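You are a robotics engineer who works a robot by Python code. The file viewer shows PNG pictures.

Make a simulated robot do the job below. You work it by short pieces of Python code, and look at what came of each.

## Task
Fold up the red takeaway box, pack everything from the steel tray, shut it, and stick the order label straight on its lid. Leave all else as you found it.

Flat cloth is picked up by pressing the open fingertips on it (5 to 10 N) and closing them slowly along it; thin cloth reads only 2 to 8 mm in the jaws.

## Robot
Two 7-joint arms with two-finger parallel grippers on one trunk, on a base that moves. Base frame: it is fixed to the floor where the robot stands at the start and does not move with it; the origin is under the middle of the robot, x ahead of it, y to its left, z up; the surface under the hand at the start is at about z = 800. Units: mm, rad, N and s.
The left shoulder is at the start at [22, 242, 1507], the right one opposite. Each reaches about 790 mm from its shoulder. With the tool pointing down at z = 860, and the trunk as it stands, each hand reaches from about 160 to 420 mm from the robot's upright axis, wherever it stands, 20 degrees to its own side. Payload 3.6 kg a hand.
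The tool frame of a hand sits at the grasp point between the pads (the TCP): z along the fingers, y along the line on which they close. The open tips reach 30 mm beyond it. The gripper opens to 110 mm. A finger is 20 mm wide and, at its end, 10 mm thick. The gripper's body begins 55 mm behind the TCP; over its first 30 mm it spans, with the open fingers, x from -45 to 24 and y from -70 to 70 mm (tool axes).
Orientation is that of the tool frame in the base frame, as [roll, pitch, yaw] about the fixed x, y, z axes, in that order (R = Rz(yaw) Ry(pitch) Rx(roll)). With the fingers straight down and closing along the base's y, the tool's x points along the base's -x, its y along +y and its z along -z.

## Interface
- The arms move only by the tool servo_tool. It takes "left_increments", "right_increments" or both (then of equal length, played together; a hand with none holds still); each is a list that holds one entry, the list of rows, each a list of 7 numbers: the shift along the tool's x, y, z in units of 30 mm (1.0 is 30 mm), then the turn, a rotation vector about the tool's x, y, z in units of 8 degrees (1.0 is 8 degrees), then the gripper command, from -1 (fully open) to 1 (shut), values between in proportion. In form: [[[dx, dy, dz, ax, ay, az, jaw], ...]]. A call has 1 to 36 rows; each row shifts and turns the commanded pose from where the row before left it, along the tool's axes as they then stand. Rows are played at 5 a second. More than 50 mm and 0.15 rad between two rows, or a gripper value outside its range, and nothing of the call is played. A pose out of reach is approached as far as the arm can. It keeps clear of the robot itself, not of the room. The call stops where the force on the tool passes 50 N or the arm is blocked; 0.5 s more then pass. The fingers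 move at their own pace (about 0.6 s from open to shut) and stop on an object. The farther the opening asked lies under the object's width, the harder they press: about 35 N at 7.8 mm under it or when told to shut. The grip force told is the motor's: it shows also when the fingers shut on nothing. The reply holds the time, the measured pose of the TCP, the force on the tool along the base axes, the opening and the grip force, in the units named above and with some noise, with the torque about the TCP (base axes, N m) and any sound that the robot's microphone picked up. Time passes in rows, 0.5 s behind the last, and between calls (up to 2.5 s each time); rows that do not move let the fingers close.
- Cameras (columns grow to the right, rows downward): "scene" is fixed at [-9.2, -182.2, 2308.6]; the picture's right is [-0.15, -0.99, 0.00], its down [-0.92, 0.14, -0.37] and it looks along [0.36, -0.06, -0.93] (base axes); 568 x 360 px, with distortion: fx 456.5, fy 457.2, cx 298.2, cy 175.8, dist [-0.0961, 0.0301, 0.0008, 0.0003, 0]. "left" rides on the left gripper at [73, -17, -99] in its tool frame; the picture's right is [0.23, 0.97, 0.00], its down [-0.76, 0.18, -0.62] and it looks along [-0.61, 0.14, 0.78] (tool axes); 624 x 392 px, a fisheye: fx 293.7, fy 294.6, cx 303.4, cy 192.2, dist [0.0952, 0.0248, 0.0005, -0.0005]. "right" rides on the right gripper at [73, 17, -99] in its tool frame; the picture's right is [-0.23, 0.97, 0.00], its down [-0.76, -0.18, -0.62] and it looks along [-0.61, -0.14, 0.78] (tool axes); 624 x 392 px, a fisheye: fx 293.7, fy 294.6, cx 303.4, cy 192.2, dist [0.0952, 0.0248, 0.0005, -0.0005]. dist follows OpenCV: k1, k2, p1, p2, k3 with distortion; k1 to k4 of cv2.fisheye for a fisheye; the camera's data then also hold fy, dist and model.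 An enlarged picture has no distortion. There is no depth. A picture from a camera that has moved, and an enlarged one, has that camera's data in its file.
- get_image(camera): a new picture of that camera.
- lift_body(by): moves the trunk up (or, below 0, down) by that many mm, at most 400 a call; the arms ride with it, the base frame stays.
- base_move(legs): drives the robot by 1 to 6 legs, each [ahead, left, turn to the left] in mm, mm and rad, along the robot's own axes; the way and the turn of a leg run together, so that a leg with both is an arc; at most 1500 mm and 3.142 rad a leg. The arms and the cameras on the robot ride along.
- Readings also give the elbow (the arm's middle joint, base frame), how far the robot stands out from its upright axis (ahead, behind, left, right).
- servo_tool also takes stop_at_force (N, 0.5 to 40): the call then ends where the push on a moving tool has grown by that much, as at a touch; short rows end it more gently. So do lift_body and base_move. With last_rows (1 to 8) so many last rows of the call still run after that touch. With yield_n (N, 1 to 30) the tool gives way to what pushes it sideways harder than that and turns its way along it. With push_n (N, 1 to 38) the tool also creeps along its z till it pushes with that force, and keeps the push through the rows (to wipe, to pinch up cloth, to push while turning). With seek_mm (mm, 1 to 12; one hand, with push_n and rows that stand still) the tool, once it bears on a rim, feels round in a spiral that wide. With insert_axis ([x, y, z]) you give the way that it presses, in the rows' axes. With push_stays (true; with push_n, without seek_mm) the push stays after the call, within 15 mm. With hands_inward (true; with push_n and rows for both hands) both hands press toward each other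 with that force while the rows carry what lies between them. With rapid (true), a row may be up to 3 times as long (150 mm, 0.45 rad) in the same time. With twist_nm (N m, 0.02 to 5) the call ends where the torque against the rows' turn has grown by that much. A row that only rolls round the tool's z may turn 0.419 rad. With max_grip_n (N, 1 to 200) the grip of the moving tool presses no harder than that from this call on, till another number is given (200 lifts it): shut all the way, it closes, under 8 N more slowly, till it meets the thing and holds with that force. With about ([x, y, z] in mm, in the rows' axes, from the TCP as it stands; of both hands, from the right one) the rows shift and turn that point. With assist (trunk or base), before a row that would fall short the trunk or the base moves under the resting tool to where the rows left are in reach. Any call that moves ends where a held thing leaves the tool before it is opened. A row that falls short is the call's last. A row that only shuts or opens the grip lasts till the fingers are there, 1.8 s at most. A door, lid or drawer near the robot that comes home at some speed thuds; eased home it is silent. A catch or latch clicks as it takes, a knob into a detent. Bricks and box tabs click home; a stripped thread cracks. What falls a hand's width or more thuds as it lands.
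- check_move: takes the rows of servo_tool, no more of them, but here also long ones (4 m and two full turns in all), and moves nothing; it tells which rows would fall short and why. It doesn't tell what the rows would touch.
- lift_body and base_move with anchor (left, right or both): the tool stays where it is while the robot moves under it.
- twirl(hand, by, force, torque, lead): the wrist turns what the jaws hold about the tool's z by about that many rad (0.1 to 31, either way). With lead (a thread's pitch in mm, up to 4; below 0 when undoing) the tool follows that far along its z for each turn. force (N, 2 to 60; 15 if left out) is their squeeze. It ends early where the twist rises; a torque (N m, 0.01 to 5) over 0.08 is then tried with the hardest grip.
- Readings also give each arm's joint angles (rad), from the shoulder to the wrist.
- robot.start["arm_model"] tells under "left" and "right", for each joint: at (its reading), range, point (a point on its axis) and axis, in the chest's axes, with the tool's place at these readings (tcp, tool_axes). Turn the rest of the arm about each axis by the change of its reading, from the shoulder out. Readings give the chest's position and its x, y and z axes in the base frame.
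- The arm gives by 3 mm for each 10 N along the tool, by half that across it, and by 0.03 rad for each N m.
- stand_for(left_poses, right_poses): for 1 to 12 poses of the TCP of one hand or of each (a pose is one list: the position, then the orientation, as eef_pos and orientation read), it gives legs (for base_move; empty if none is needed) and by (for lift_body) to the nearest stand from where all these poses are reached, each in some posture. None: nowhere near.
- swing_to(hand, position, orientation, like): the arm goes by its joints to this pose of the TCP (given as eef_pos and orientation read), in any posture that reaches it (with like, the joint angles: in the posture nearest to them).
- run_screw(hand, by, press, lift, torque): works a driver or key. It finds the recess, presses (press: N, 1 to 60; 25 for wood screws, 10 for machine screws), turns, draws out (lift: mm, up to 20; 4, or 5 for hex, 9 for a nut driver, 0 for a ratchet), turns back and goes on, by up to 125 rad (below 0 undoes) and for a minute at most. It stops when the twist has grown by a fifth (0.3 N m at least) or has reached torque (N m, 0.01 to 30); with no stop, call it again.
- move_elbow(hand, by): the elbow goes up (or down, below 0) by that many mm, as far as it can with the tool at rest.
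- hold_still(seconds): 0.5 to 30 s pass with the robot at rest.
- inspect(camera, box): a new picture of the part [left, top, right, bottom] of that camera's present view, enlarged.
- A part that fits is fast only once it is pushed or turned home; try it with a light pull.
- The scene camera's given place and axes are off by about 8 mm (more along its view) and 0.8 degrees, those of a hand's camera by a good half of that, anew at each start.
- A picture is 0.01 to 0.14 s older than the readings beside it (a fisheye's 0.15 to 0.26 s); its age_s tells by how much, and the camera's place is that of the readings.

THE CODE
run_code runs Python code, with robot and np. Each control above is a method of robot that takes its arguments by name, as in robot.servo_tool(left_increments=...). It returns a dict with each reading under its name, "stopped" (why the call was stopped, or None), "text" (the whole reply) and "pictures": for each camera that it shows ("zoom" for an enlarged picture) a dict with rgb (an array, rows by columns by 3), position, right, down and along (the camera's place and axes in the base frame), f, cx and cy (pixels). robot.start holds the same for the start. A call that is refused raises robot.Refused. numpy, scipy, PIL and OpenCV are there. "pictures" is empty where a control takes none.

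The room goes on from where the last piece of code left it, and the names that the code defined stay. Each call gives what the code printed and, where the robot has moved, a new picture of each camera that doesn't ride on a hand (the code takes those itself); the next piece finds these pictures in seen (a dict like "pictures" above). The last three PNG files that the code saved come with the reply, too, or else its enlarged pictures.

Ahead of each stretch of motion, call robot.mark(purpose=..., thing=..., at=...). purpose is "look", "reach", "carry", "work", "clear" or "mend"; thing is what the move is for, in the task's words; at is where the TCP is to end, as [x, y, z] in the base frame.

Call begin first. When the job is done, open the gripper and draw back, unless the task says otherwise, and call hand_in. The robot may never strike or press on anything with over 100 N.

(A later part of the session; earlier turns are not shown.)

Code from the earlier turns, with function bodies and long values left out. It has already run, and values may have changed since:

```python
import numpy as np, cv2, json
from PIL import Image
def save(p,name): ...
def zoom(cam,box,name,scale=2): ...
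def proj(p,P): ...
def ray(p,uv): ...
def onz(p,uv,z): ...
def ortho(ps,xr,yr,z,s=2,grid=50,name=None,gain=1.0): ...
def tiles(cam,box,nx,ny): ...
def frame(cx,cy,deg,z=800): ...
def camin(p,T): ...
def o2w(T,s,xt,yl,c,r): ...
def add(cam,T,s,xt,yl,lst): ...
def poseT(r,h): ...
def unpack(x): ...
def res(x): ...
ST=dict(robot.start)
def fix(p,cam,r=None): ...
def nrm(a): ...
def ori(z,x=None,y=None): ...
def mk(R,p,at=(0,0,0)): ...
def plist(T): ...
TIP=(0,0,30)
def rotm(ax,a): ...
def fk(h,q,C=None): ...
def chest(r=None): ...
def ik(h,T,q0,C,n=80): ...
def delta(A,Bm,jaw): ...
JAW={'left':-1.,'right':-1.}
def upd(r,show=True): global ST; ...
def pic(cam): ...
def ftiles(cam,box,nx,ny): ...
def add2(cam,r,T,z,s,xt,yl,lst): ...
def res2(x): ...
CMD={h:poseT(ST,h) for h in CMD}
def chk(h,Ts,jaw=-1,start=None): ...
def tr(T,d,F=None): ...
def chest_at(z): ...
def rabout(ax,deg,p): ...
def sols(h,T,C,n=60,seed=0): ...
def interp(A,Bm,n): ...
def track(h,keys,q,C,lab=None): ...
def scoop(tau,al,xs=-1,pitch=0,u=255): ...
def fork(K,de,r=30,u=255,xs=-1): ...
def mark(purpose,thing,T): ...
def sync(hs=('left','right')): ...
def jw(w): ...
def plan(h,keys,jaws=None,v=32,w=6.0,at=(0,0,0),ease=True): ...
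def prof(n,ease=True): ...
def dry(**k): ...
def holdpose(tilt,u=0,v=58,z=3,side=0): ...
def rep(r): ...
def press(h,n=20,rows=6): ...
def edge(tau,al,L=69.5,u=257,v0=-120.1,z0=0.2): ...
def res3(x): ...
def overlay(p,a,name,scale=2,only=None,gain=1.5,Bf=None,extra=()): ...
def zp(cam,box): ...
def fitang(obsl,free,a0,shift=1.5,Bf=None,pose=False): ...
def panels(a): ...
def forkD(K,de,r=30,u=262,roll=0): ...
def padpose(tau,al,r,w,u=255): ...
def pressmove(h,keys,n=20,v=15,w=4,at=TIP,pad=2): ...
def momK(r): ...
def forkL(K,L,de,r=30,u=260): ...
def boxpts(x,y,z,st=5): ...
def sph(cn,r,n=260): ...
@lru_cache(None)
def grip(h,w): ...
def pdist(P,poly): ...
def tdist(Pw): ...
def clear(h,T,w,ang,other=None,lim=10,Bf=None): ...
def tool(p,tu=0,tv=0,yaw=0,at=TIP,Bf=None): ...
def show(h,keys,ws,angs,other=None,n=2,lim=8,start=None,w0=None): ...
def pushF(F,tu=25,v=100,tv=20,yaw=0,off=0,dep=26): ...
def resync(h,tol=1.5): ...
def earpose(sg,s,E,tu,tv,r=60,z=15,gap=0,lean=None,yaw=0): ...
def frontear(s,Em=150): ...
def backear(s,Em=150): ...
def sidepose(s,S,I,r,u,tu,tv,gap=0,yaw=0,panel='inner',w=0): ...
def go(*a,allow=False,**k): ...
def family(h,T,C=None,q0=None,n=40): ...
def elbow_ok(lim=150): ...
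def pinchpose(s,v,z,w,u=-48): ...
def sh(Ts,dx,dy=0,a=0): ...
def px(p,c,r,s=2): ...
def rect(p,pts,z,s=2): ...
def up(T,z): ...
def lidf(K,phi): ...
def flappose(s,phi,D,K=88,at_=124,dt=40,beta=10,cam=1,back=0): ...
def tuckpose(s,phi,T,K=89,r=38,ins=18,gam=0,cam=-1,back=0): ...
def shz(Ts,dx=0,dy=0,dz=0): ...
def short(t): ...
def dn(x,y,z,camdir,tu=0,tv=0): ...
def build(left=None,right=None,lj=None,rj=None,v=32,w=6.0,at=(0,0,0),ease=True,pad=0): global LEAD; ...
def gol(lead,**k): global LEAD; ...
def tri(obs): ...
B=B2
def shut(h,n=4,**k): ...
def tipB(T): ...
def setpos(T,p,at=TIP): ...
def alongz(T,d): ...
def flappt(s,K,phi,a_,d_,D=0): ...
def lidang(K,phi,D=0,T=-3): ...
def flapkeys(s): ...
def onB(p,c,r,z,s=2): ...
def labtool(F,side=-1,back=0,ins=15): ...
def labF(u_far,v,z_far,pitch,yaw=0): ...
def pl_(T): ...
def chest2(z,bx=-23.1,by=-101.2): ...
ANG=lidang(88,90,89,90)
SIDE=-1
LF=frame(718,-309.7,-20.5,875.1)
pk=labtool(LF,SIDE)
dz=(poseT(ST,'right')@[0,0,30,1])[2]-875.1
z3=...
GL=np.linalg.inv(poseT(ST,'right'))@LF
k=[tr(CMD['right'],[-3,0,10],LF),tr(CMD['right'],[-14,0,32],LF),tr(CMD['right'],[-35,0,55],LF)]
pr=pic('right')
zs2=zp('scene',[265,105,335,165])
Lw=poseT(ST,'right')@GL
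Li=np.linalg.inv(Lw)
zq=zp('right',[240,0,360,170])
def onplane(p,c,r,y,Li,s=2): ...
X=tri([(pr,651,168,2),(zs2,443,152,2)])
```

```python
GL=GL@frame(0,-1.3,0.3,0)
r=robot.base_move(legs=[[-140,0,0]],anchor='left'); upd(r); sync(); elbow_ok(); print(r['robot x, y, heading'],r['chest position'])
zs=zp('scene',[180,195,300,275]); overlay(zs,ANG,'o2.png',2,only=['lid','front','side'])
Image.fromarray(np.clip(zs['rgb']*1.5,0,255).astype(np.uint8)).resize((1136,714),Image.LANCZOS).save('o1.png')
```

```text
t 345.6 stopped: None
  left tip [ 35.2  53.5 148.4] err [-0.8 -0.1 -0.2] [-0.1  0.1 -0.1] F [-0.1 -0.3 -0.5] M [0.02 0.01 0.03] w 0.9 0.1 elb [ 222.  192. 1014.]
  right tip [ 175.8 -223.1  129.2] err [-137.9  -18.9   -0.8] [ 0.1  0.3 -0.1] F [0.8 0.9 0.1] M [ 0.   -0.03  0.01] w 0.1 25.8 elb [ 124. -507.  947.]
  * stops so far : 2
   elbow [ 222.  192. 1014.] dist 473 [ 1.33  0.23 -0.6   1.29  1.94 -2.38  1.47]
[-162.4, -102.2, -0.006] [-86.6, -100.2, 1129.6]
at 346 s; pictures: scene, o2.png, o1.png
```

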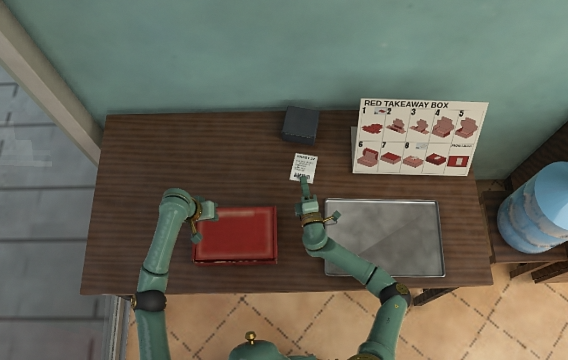

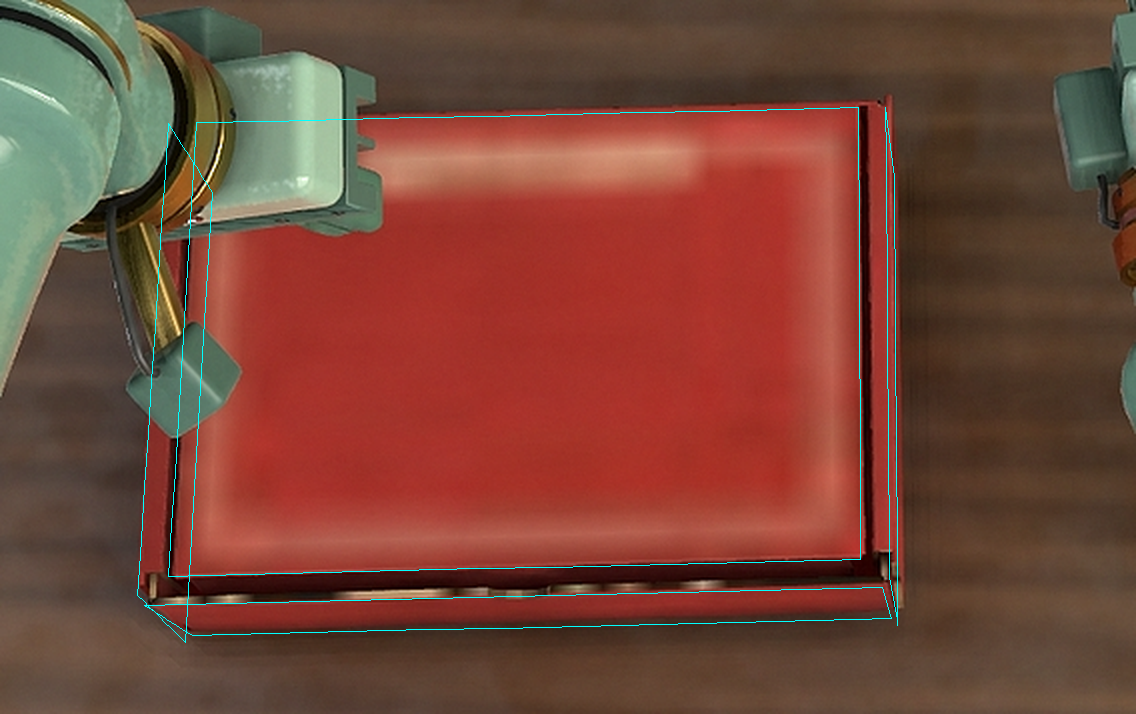

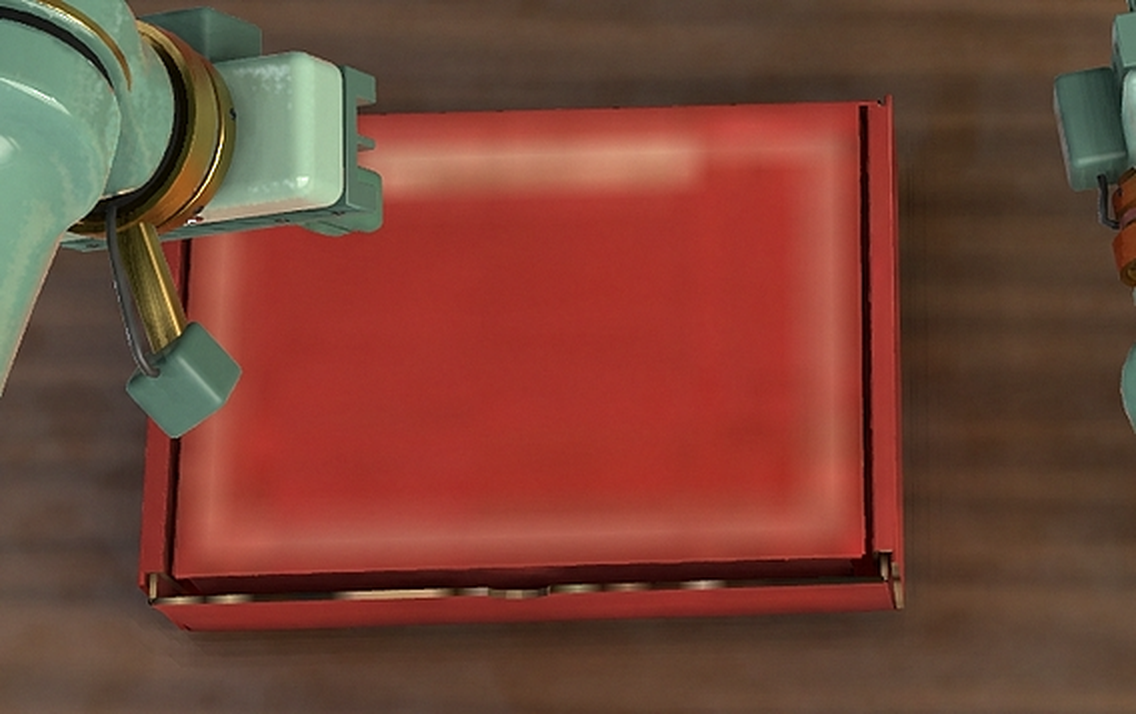

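```python
fl,fr_=onB(zs,173,578,85),onB(zs,865,557,85); bl,br=onB(zs,380,115,86),onB(zs,858,102,86); 
print(fl,fr_,bl,br,'side',onB(zs,861,110,86),onB(zs,864,550,86))
yaw=np.mean([-np.degrees(np.arctan2(fl[0]-fr_[0],fl[1]-fr_[1])),-np.degrees(np.arctan2(bl[0]-br[0],bl[1]-br[1]))]); print(yaw)
uc=(fl[0]+fr_[0]+bl[0]+br[0])/4; vc=(fl[1]+fr_[1])/2; print(uc,vc)
B=B@frame(uc-1.5,vc,yaw,0); Bi=np.linalg.inv(B)
UC=1.5; VC=-19.0; ZL=86.0
def labnear(u,v,z,pitch,yaw=0):
    T=np.eye(4); T[:3,:3]=rotm([0,0,1],np.radians(yaw))@rotm([0,1,0],np.radians(pitch)); T[:3,3]=[u,v,z]; return B@T@np.linalg.inv(GL)
print((Bi@CMD['right']@GL)[:3,3].round())
UF=UC+56.2
kk=[labnear(100,-180,150,0,-9),labnear(10,-100,165,1,-4),labnear(-45,-35,156,3,0),labnear(UF-106.5,VC,ZL+44,5,0)]
show('right',kk,[0]*4,[ANG]*4,n=3,lim=30,other=(poseT(ST,'left'),0))
fin=labnear(UF-110.7,VC,ZL+17.5,14,0)
print(clear('right',fin,0,ANG,other=(tool([UF-17,VC,ZL+1],8,20),0),lim=15))
print(short(chk('right',kk+[fin,alongz(fin,-35)])),short(chk('left',[tool([UF-17,VC,ZL+1],8,20)])))
```

```text
[-81.9 121.4  85. ] [ -80.4 -124.4   85. ] [89.4 54.9 86. ] [  90.3 -122.7   86. ] side [  87.1 -123.8   86. ] [ -78.1 -124.1   86. ]
0.3199960924296961
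4.349999999999998 -1.5
[ 157. -218.  129.]
[ 153. -209.  136.] 
[ 134. -196.  143.] 
[ 115. -183.  150.] 
[  85. -156.  155.] body-sider:23 body-innerr:28
[  56. -129.  160.] body-front:23 body-lid:19 body-tuck:30 body-dustr:19 body-earfr:20 body-sider:17 body-innerr:17
[  26. -102.  165.] body-front:24 body-lid:23 body-tuck:24 body-dustr:23 body-earfr:25 body-sider:22 body-innerr:22
[  7. -80. 162.] body-front:21 body-lid:21 body-tuck:21 body-dustr:21 body-earfr:23 body-sider:20 body-innerr:20
[-11. -58. 158.] body-front:18 body-lid:19 body-tuck:19 body-dustr:25 body-earfr:27 body-sider:27 body-innerr:24
[-29. -36. 155.] body-front:19 body-lid:26 body-tuck:26
[-31. -31. 146.] body-front:15 body-lid:24 body-tuck:24
[-32. -25. 138.] body-front:14 body-lid:24 body-tuck:24
[-33. -20. 129.] shank-front:29 shank-lid:27 shank-tuck:29 body-front:15 body-lid:25 body-tuck:25
tip-lid:3 shank-front:8 shank-lid:2 shank-tuck:6
OK OK
at 346 s; pictures: scene
```

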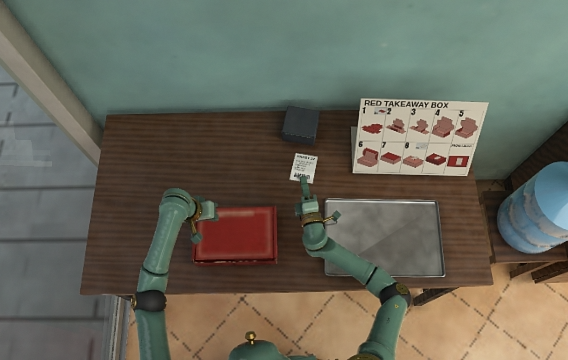

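```python
mark('carry','order label',fin)
r=go(right=kk,v=22,w=5,at=TIP,pad=1); resync('right')
zs=zp('scene',[180,195,300,275]); Image.fromarray(np.clip(zs['rgb']*1.3,0,255).astype(np.uint8)).resize((1136,714),Image.LANCZOS).save('o2.png')
pr=pic('right'); overlay(pr,ANG,'o1.png',2,only=['lid'])
pl=pic('left'); overlay(pl,ANG,'o3.png',2,only=['lid'],gain=1.1)
```

```text
t 349.2 stopped: None
  left tip [ 32.3  55.  148.9] err [-0.4  0.1  0.5] [ 0.1 -0.1  0.1] F [-0.3  0.6 -0.3] M [ 0.04 -0.01  0.05] w 0.9 0.0 elb [ 222.  192. 1014.]
  right tip [-34.5 -19.9 129.9] err [-1.4  0.   1. ] [ 0.2 -0.1 -0.1] F [0.4 0.8 0.2] M [-0.02 -0.02  0.  ] w 0.1 25.9 elb [ 110. -400.  878.]
  * stops so far : 2
at 349 s; pictures: scene, o2.png, o1.png, o3.png
```

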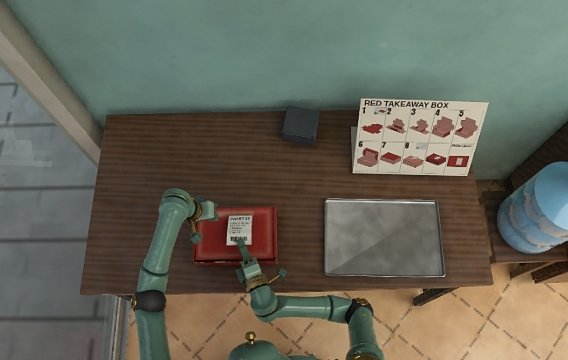

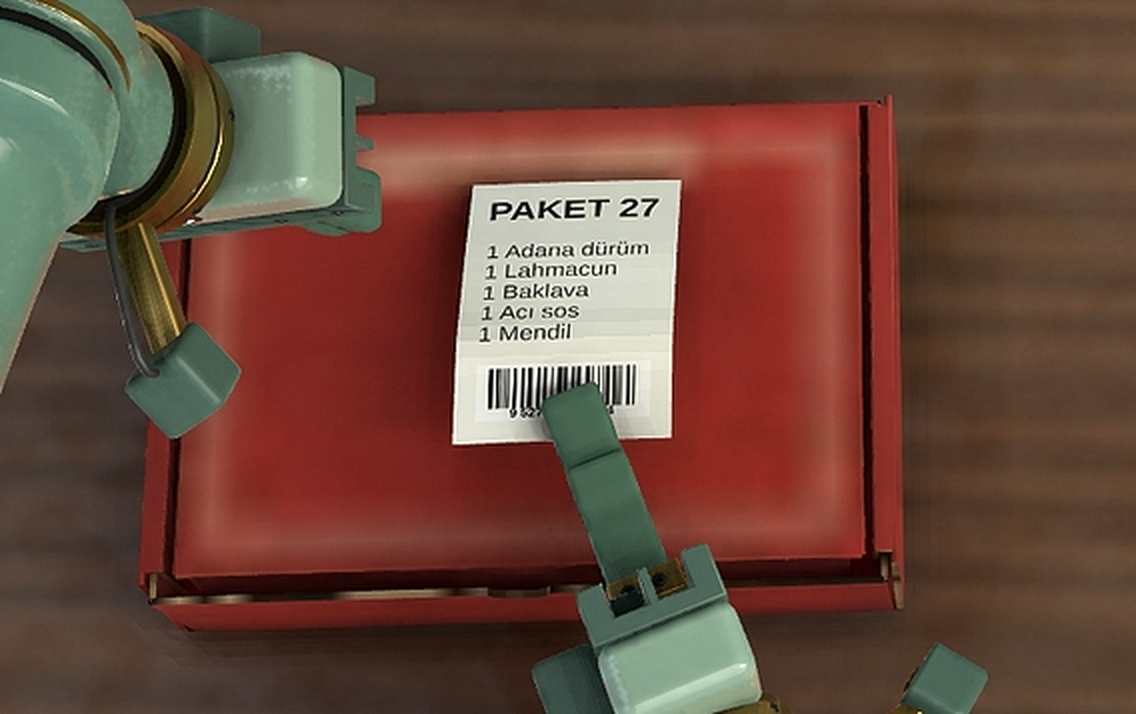

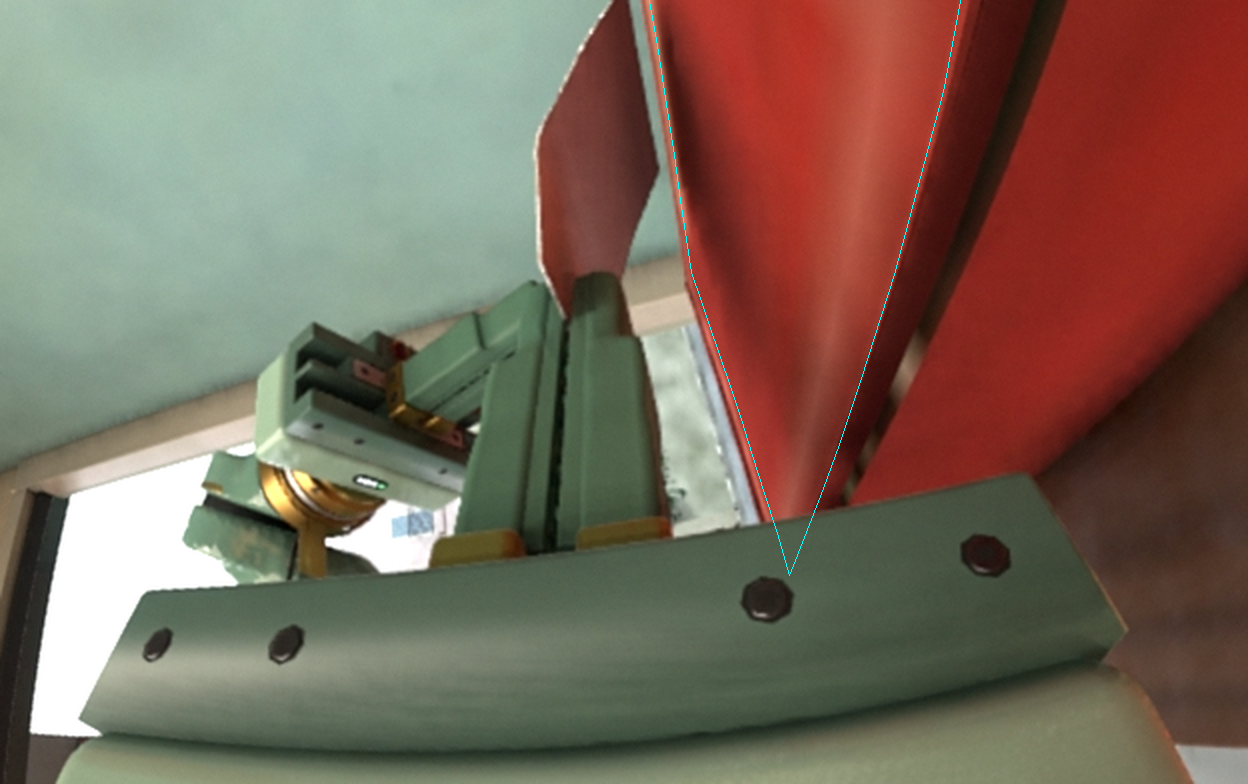

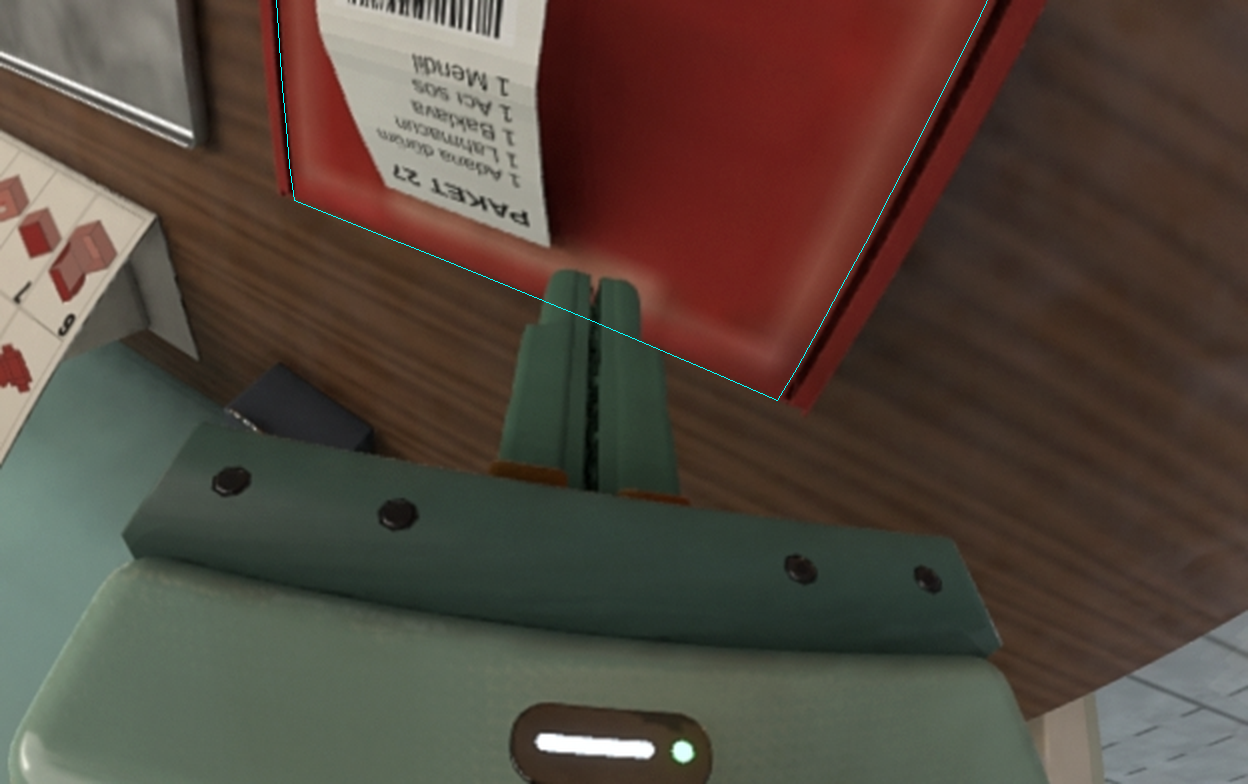

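```python
Lw=Bi@poseT(ST,'right')@GL; print(Lw[:3,3].round(1))
X=tri([(pr,657,166,2),(zs,472,185,2),(pl,550,247,2)]); Xb=(Bi@np.r_[X,1])[:3]; print(Xb.round(1))
zf=Xb[2]; zn=Lw[2,3]
P=[onB(zs,472,185,zf),onB(zs,681,180,zf),onB(zs,671,437,zn),onB(zs,452,444,zn)]; print(P)
print('yaw far',-np.degrees(np.arctan2(P[0][0]-P[1][0],P[0][1]-P[1][1])),'near',-np.degrees(np.arctan2(P[3][0]-P[2][0],P[3][1]-P[2][1])),'sides',np.degrees(np.arctan2((P[0]+P[1]-P[2]-P[3])[1],(P[0]+P[1]-P[2]-P[3])[0])))
print('left cam',onB(pl,550,247,zf),onB(pl,386,186,zf),'lid',onB(pl,294,194,86),onB(pl,785,398,86))
```

```text
[-50.2 -19.  131.1]
[478.2 -46.7 896.1] miss [np.float64(1.7), np.float64(0.6), np.float64(1.6)]
[56.  19.4 96.1]
[array([55.4, 19.6, 96.1]), array([ 55.1, -56.9,  96.1]), array([-49.9, -57.1, 131.1]), array([-50.1,  19.1, 131.1])]
yaw far -0.22468817962450016 near 0.15038227807159454 sides 0.19053158109435714
left cam [54.6 20.8 96.1] [ 54.9 -54.7  96.1] lid [  83.9 -121.1   86. ] [ 84.7 124.7  86. ]
at 349 s; pictures: none, as the robot has not moved
```

```python
kk=[labnear(-48.3,VC,121,5),labnear(-51.9,VC,113,9),labnear(-53.2,VC,ZL+18,14)]
kl=[tool([38,15,138],6,15),tool([40,VC,112],4,8)]
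r=go(left=kl,right=kk,v=8,w=2.2,at=TIP,pad=1); resync('left')
zs=zp('scene',[180,195,300,275]); Image.fromarray(np.clip(zs['rgb']*1.3,0,255).astype(np.uint8)).resize((1136,714),Image.LANCZOS).save('o2.png')
pr=pic('right'); overlay(pr,ANG,'o1.png',2,only=['lid'])
pl=pic('left'); overlay(pl,ANG,'o3.png',2,only=['lid'],gain=1.1)
```

```text
t 352.1 stopped: None
  left tip [ 38.7 -19.4 113.5] err [-1.4 -0.4  1.5] [ 0.  -0.   0.3] F [ 0.1  0.8 -0.6] M [-0.04  0.05 -0.02] w 0.9 0.1 elb [ 229.  118. 1030.]
  right tip [-37.8 -20.2 100. ] err [ 0.1 -0.3 -0.4] [ 0.1 -0.1 -0.1] F [-0.3  1.1 -0.1] M [0. 0. 0.] w 0.1 26.1 elb [ 102. -392.  870.]
  * stops so far : 2
at 352 s; pictures: scene, o2.png, o1.png, o3.png
```

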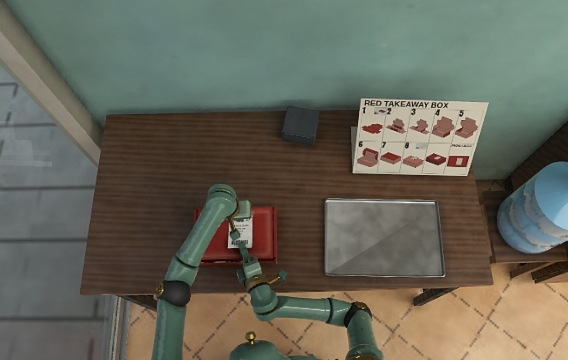

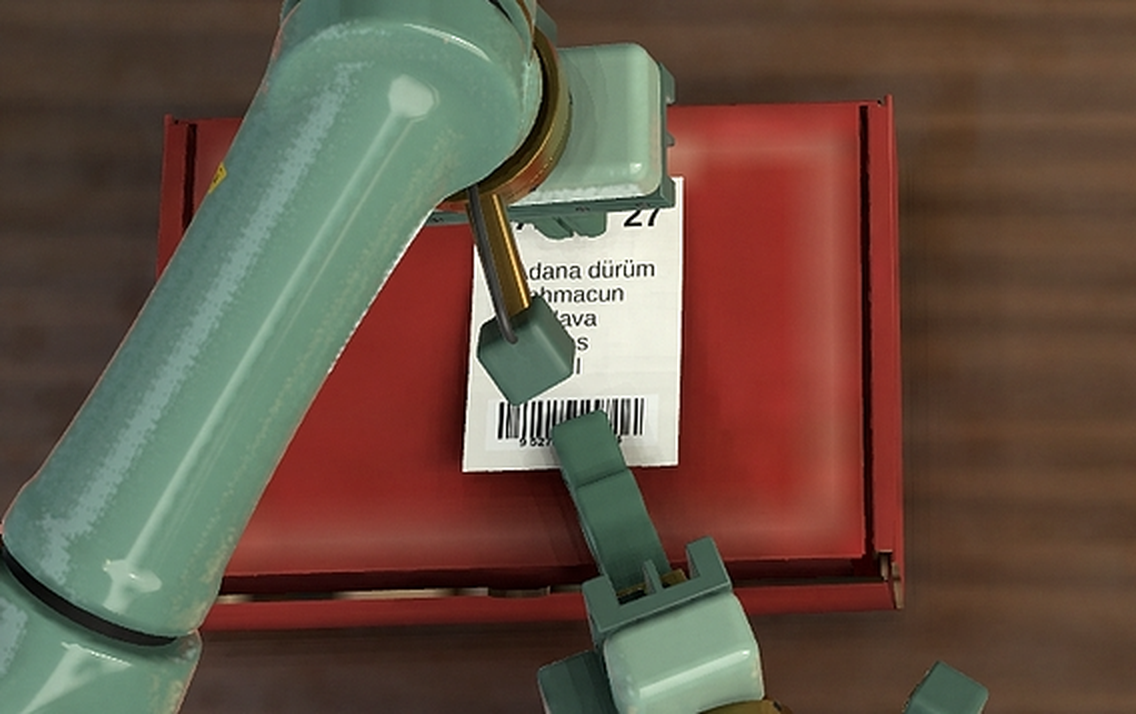

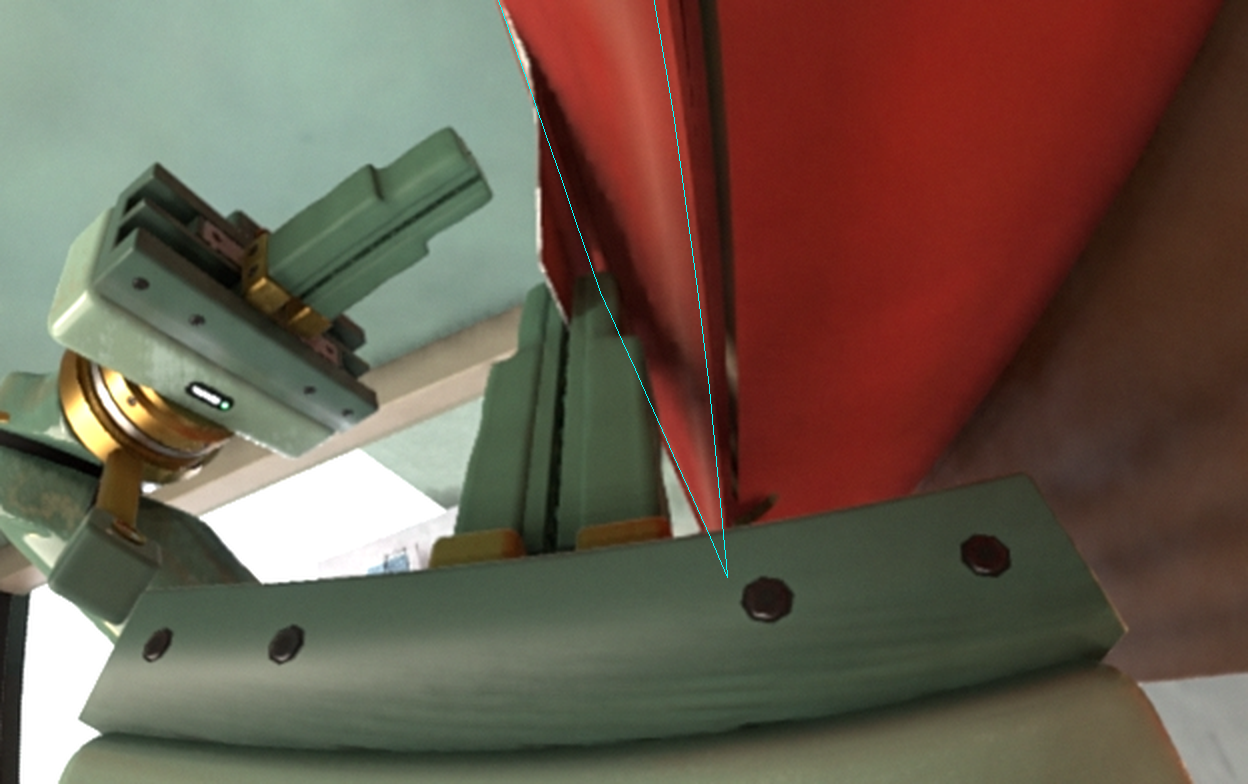

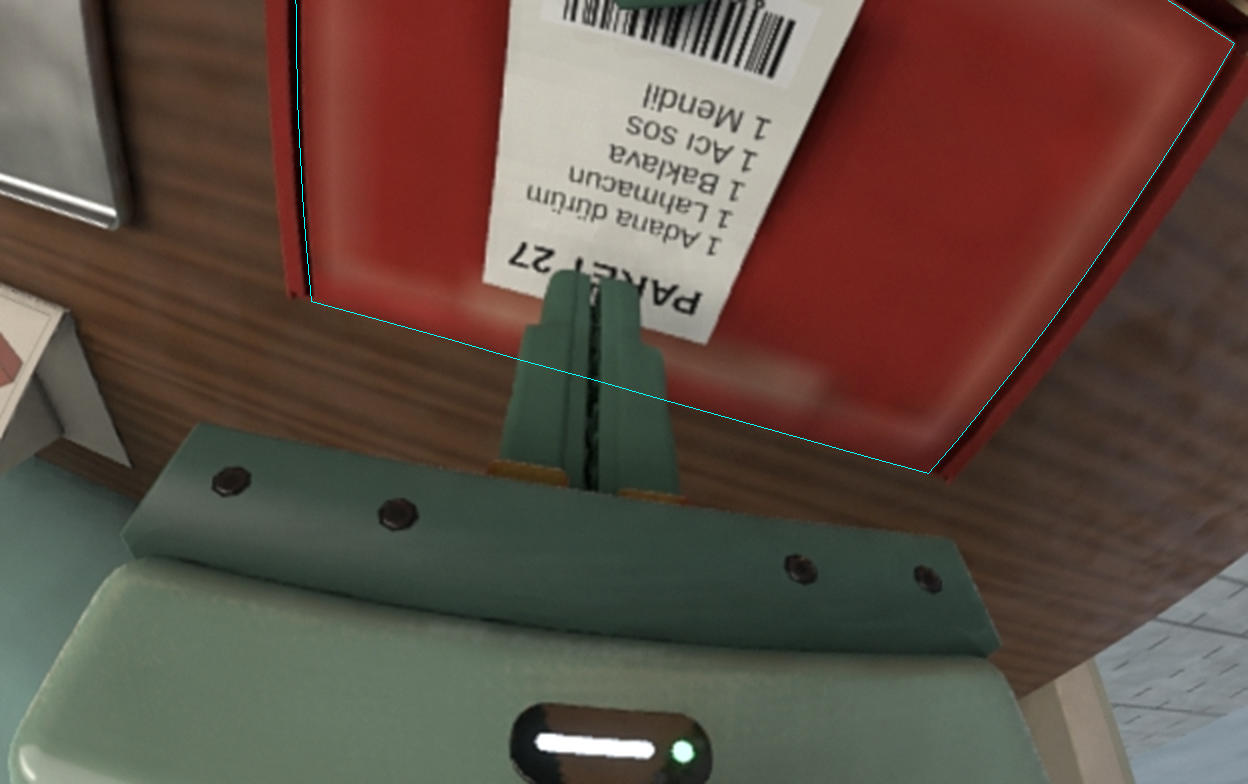

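```python
mark('work','order label',tool([40,VC,87],4,8))
r=go(left=[tool([40,VC,89.5],4,8)],v=8,at=TIP,show=False)
r=press('left',7,6)
o1=tr(CMD['right'],[0,0,3],B); o2=tr(alongz(o1,-24),[0,0,-3],B); o3=alongz(o2,-30)
mark('clear','order label',o3)
rows=[delta(CMD['right'],o1,jw(8)),[0,0,0,0,0,0,jw(8)],[0,0,0,0,0,0,jw(8)]]
CMD['right']=o1; JAW['right']=jw(8)
o=build(right=[o2,o3],v=10,at=TIP); print(short(chk('right',[o2,o3])))
r=robot.servo_tool(right_increments=[rows+o['right'][0]]); CMD['right'],JAW['right']=o['right'][1][-1]; upd(r)
zs=zp('scene',[180,195,300,275]); Image.fromarray(np.clip(zs['rgb']*1.3,0,255).astype(np.uint8)).resize((1136,714),Image.LANCZOS).save('o2.png')
pr=pic('right'); overlay(pr,ANG,'o1.png',2,only=['lid'])
pl=pic('left'); overlay(pl,ANG,'o3.png',2,only=['lid'],gain=1.1)
```

```text
t 354.9 stopped: None
  left tip [ 40.4 -19.   85.9] err [0. 0. 0.] [0. 0. 0.] F [1.  0.1 5.6] M [ 0.02 -0.01  0.01] w 0.8 0.1 elb [ 231.  119. 1020.]
  right tip [-37.6 -20.2 100. ] err [ 0.3 -0.3 -0.3] [ 0.  -0.1 -0.2] F [-0.1  0.1 -0.9] M [-0.04  0.01  0.03] w 0.1 26.2 elb [ 102. -392.  870.]
  * left_mean force : [1.11, -0.01, 4.72]
  * left_still pressing with : 7
  * right_mean force : [0.69, 0.1, 0.02]
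  * stops so far : 2
OK
t 357.4 stopped: None
  left tip [ 40.4 -19.   85.9] err [0. 0. 0.] [0. 0. 0.] F [ 1.7 -0.7  6.7] M [0.04 0.01 0.  ] w 0.8 0.1 elb [ 231.  119. 1020.]
  right tip [-87.1 -40.8 111.6] err [-0.5 -1.1 -1. ] [ 0.  -0.1 -0.2] F [-0.1 -0.1  0. ] M [0.02 0.02 0.01] w 8.5 0.0 elb [  75. -405.  854.]
  * left_still pressing with : 7
  * stops so far : 2
at 357 s; pictures: scene, o2.png, o1.png, o3.png
```

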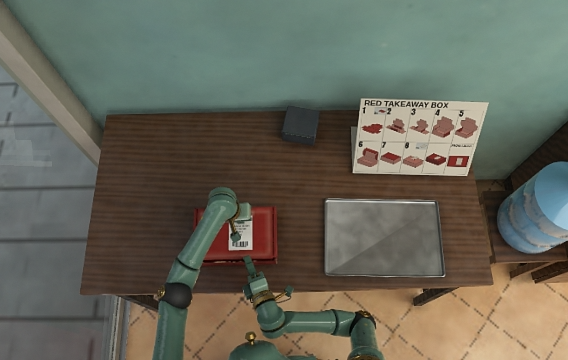

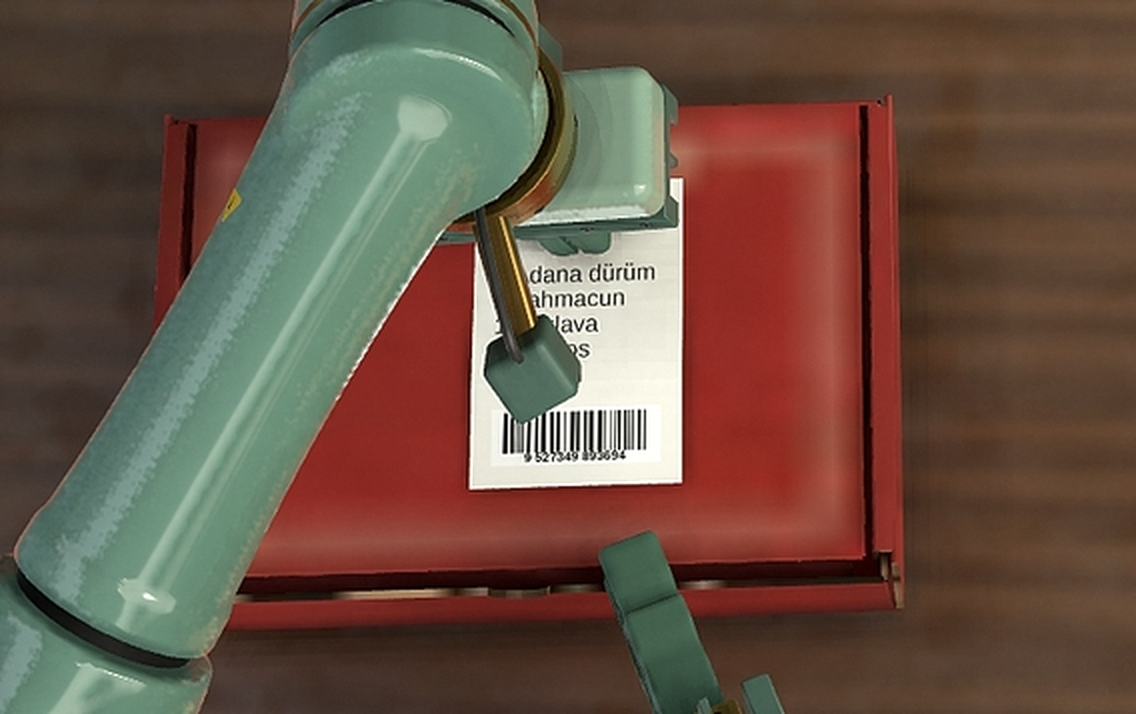

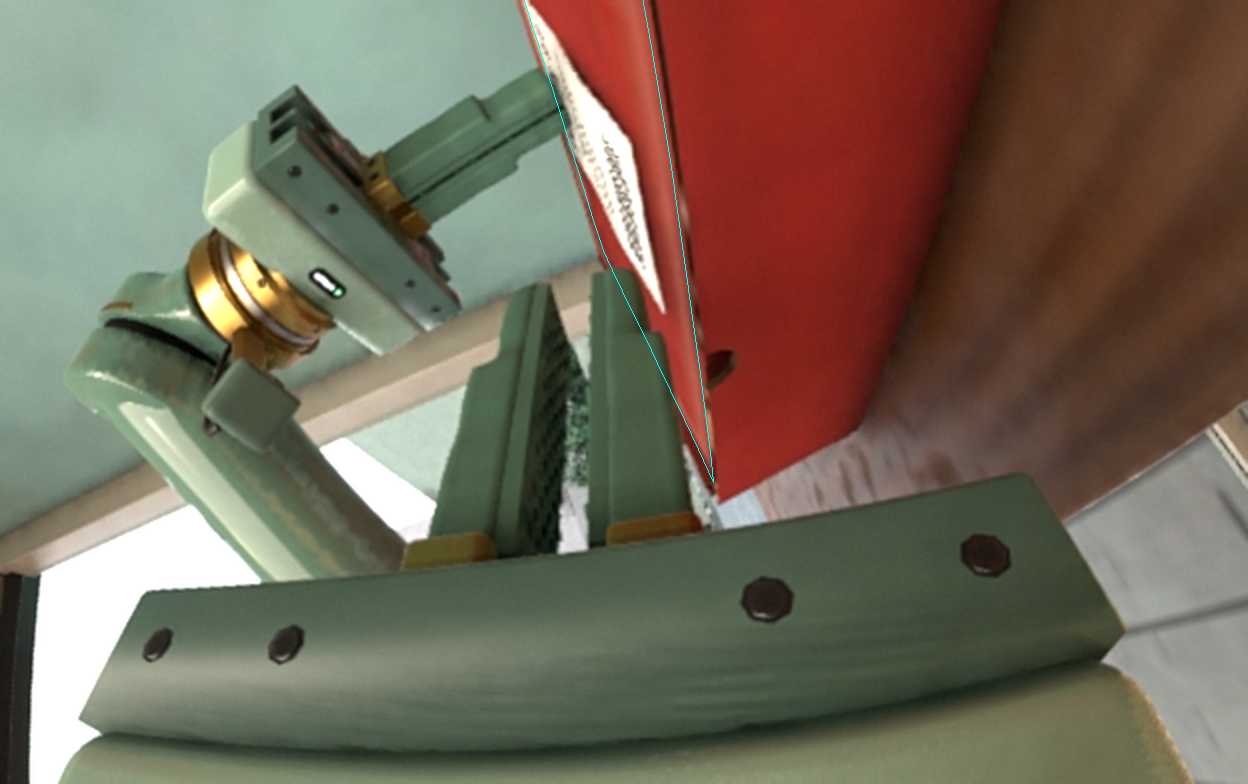

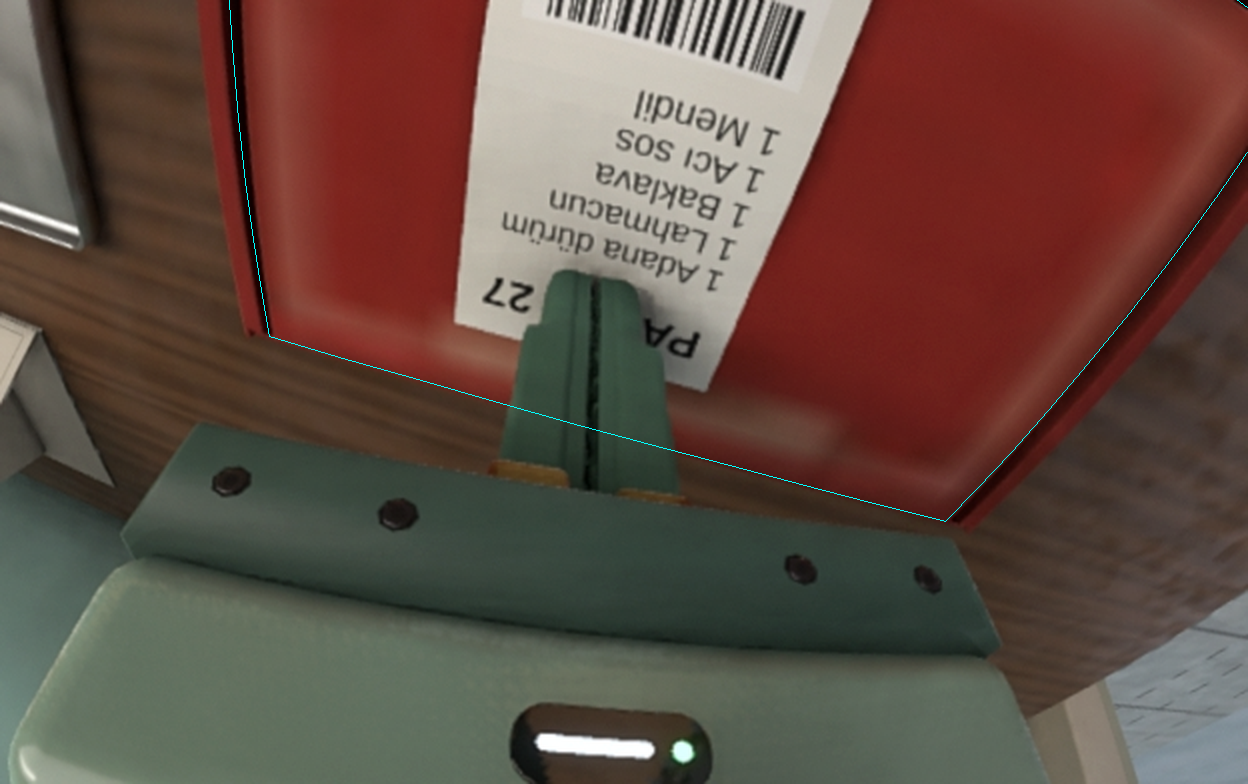

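```python
def labcorners(p,pts,z=86): return np.array([onB(p,c,r_,z) for c,r_ in pts])
print(labcorners(zs,[(469,489),(682,483),(683,178)]))
mark('work','order label',tool([-45,VC,84],4,8))
t0=tipB(CMD['left'])
r=pressmove('left',[tool([20,VC,t0[2]],4,8)],n=7,v=6,pad=1)
zs=zp('scene',[180,195,300,275]); Image.fromarray(np.clip(zs['rgb']*1.3,0,255).astype(np.uint8)).resize((1136,714),Image.LANCZOS).save('o2.png')
```

```text
[[-55.3  19.1  86. ]
 [-55.5 -57.2  86. ]
 [ 59.  -56.7  86. ]]
t 359.0 stopped: None
  left tip [ 22.  -18.8  87.6] err [1.9 0.1 1.7] [ 0.1 -0.3  0.1] F [3.3 1.1 5.4] M [-0.01 -0.1   0.01] w 0.8 0.1 elb [ 223.  133. 1004.]
  right tip [-85.3 -40.3 112.3] err [ 1.3 -0.7 -0.3] [ 0.  -0.1 -0.2] F [ 0.4 -1.5 -0.1] M [ 0.01 -0.03 -0.02] w 8.5 0.0 elb [  75. -405.  854.]
  * left_still pressing with : 7
  * stops so far : 2
at 359 s; pictures: scene, o2.png
```

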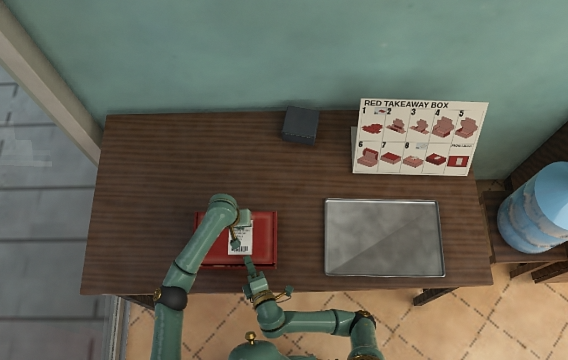

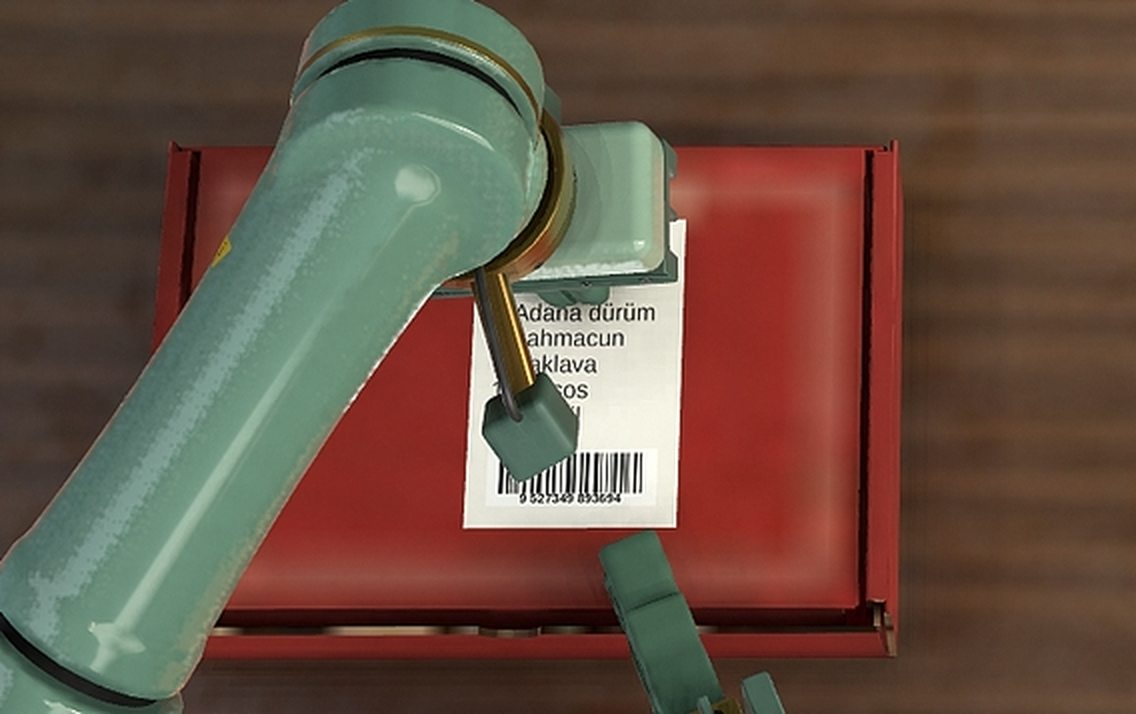

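```python
Lc=labcorners(zs,[(463,528),(677,527),(686,219)]); print(Lc)
fr_=onB(zs,858,610,84); br=onB(zs,866,150,86); print(fr_,br)
yaw=-np.degrees(np.arctan2(Lc[0][0]-Lc[1][0],Lc[0][1]-Lc[1][1])); cen=(Lc[0]+Lc[2])/2; print(yaw,cen)
B=B@frame(cen[0],cen[1],yaw,0)@frame(-1.8,19,0,0); Bi=np.linalg.inv(B)
C_=poseT(ST,'left'); C_[2,3]-=2; CMD['left']=C_
t0=tipB(CMD['left']); print(t0)
Rr=CMD['right'].copy(); kr=[tr(Rr,[-8,-25,25],B),tr(Rr,[-15,-120,70],B),tr(Rr,[-20,-210,90],B)]
mark('work','order label',tool([2,VC,85],4,8))
r=go(left=[tool([t0[0]-2,VC,95],4,8),tool([8,VC,96],4,8),tool([2,VC,89],4,8)],right=kr,rj=jw(80),v=26,at=TIP); resync('left'); resync('right')
r=press('left',8,7)
C_=poseT(ST,'left'); C_[2,3]-=2.4; CMD['left']=C_; t0=tipB(CMD['left'])
mark('work','order label',tool([-36,VC,83],4,8))
r=go(left=[tool([0,VC,t0[2]+11],4,8),tool([-30,VC,t0[2]+11],4,8),tool([-36,VC,t0[2]+4],4,8)],v=12,at=TIP); resync('left')
r=press('left',8,7)
pl=pic('left'); overlay(pl,ANG,'o3.png',2,only=['lid'],gain=1.1)
```

```text
[[-69.4  20.9  86. ]
 [-71.4 -55.5  86. ]
 [ 43.2 -58.   86. ]]
[-102.6 -119.7   84. ] [  67.9 -124.5   86. ]
-1.4995470379776343 [-13.1  -18.55  86.  ]
[ 36.94 -18.36  85.57]
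Traceback (most recent call last):
  File "code144", line 10, in <module>
    r=go(left=[tool([t0[0]-2,VC,95],4,8),tool([8,VC,96],4,8),tool([2,VC,89],4,8)],right=kr,rj=jw(80),v=26,at=TIP); resync('left'); resync('right')
  File "code56", line 4, in go
    r=_go(*a,**k)
  File "code21", line 8, in go
    if 'every row' not in t: raise RuntimeError('not moved: '+t)
                             ^^^^^^^^^^^^^^^^^^^^^^^^^^^^^^^^^^^
RuntimeError: not moved: right hand would fall short: row 5, 6, 7, 8, 9, 10, 11 (row 5: joint 4 at its end (1 is at the shoulder); short by 14.0 mm and 0.0 rad; the last pose is in reach with the trunk moved by 100.0 mm; with assist the robot looks for a place from which the rows are in reach)
at 359 s; pictures: scene
```

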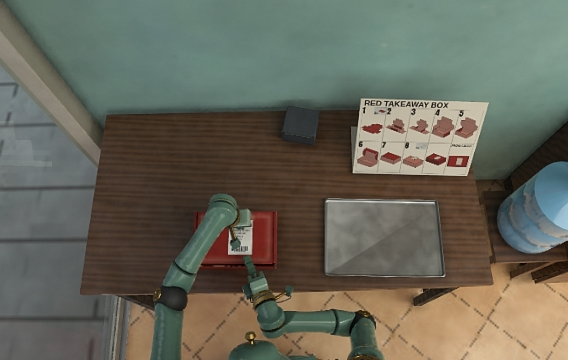

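```python
Rend=tool([-55,-235,165],38,-8,90); Ri=interp(Rr,Rend,10)
kr=[setpos(Ri[0],tipB(Rr)+[-4,-22,22]),setpos(Ri[4],[-66,-140,155]),Rend]
show('right',kr,[20,50,80],[ANG]*3,n=2,lim=25,other=(poseT(ST,'left'),0))
r=go(left=[tool([t0[0]-2,VC,95],4,8),tool([8,VC,96],4,8),tool([2,VC,89],4,8)],right=kr,rj=jw(80),v=28,w=7,at=TIP); resync('left'); resync('right')
r=press('left',8,7)
C_=poseT(ST,'left'); C_[2,3]-=2.4; CMD['left']=C_; t0=tipB(CMD['left'])
mark('work','order label',tool([-36,VC,83],4,8))
r=go(left=[tool([0,VC,t0[2]+11],4,8),tool([-30,VC,t0[2]+11],4,8),tool([-36,VC,t0[2]+4],4,8)],v=12,at=TIP); resync('left')
r=press('left',8,7)
pl=pic('left'); overlay(pl,ANG,'o3.png',2,only=['lid'],gain=1.1)
pr=pic('right'); overlay(pr,ANG,'o1.png',2,only=['lid'],gain=1.1)
```

```text
[-73. -53. 124.] tip-front:24 tip-lid:20 tip-tuck:21 shank-front:23
[-75. -64. 135.] 
[ -70. -102.  145.] 
[ -66. -140.  155.] 
[ -60. -188.  160.] 
[ -55. -235.  165.] 
t 363.1 stopped: None
  left tip [  0.7 -18.7  88.2] err [-1.2  0.2 -0.7] [0.1 0.1 0. ] F [-0.3 -0.5 -0.2] M [ 0.02 -0.01 -0.02] w 0.0 27.3 elb [219. 159. 998.]
  right tip [ -54.4 -236.1  164.2] err [ 0.4 -1.2 -1. ] [ 0.4 -0.5 -0.3] F [ 0.4 -1.3  0.4] M [ 0.01  0.02 -0.01] w 79.7 0.0 elb [ 144. -560. 1060.]
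  * stops so far : 2
t 364.6 stopped: None
  left tip [ -1.2 -18.4  84.5] err [0. 0. 0.] [0. 0. 0.] F [-1.1  0.4  8.6] M [0.03 0.09 0.01] w 0.0 27.2 elb [218. 160. 996.]
  right tip [ -54.5 -235.5  164.2] err [0.1 0.5 0.2] [0.  0.5 0.2] F [-0.9  0.6 -1. ] M [-0.    0.01 -0.01] w 79.7 0.1 elb [ 147. -562. 1060.]
  * left_mean force : [-0.55, 0.84, 6.62]
  * left_still pressing with : 8
  * right_mean force : [-0.09, -0.31, -0.01]
  * stops so far : 2
t 366.2 stopped: None
  left tip [-33.8 -20.2  85.4] err [ 2.3 -1.1 -0.8] [-0.2  0.3 -0.4] F [-1.  -0.1  0.1] M [-0.02 -0.03 -0.05] w 0.0 26.6 elb [210. 187. 988.]
  right tip [ -54.1 -235.4  164.1] err [0.5 0.7 0.1] [0.  0.5 0.2] F [0.2 0.2 0.1] M [0.   0.   0.02] w 79.7 0.1 elb [ 147. -562. 1060.]
  * stops so far : 2
t 367.8 stopped: None
  left tip [-34.9 -19.   83.8] err [0. 0. 0.] [0. 0. 0.] F [1.5 2.  7.8] M [ 0.1  -0.01 -0.01] w 0.0 27.4 elb [210. 187. 988.]
  right tip [ -54.6 -235.1  164.2] err [0.1 0.9 0.2] [0.  0.5 0.2] F [ 0.1  0.  -0.1] M [-0.01  0.01 -0.01] w 79.7 0.2 elb [ 147. -562. 1060.]
  * left_mean force : [1.08, 0.7, 7.11]
  * left_still pressing with : 8
  * right_mean force : [-0.05, -0.19, 0.07]
  * stops so far : 2
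at 368 s; pictures: scene, o3.png, o1.png
```

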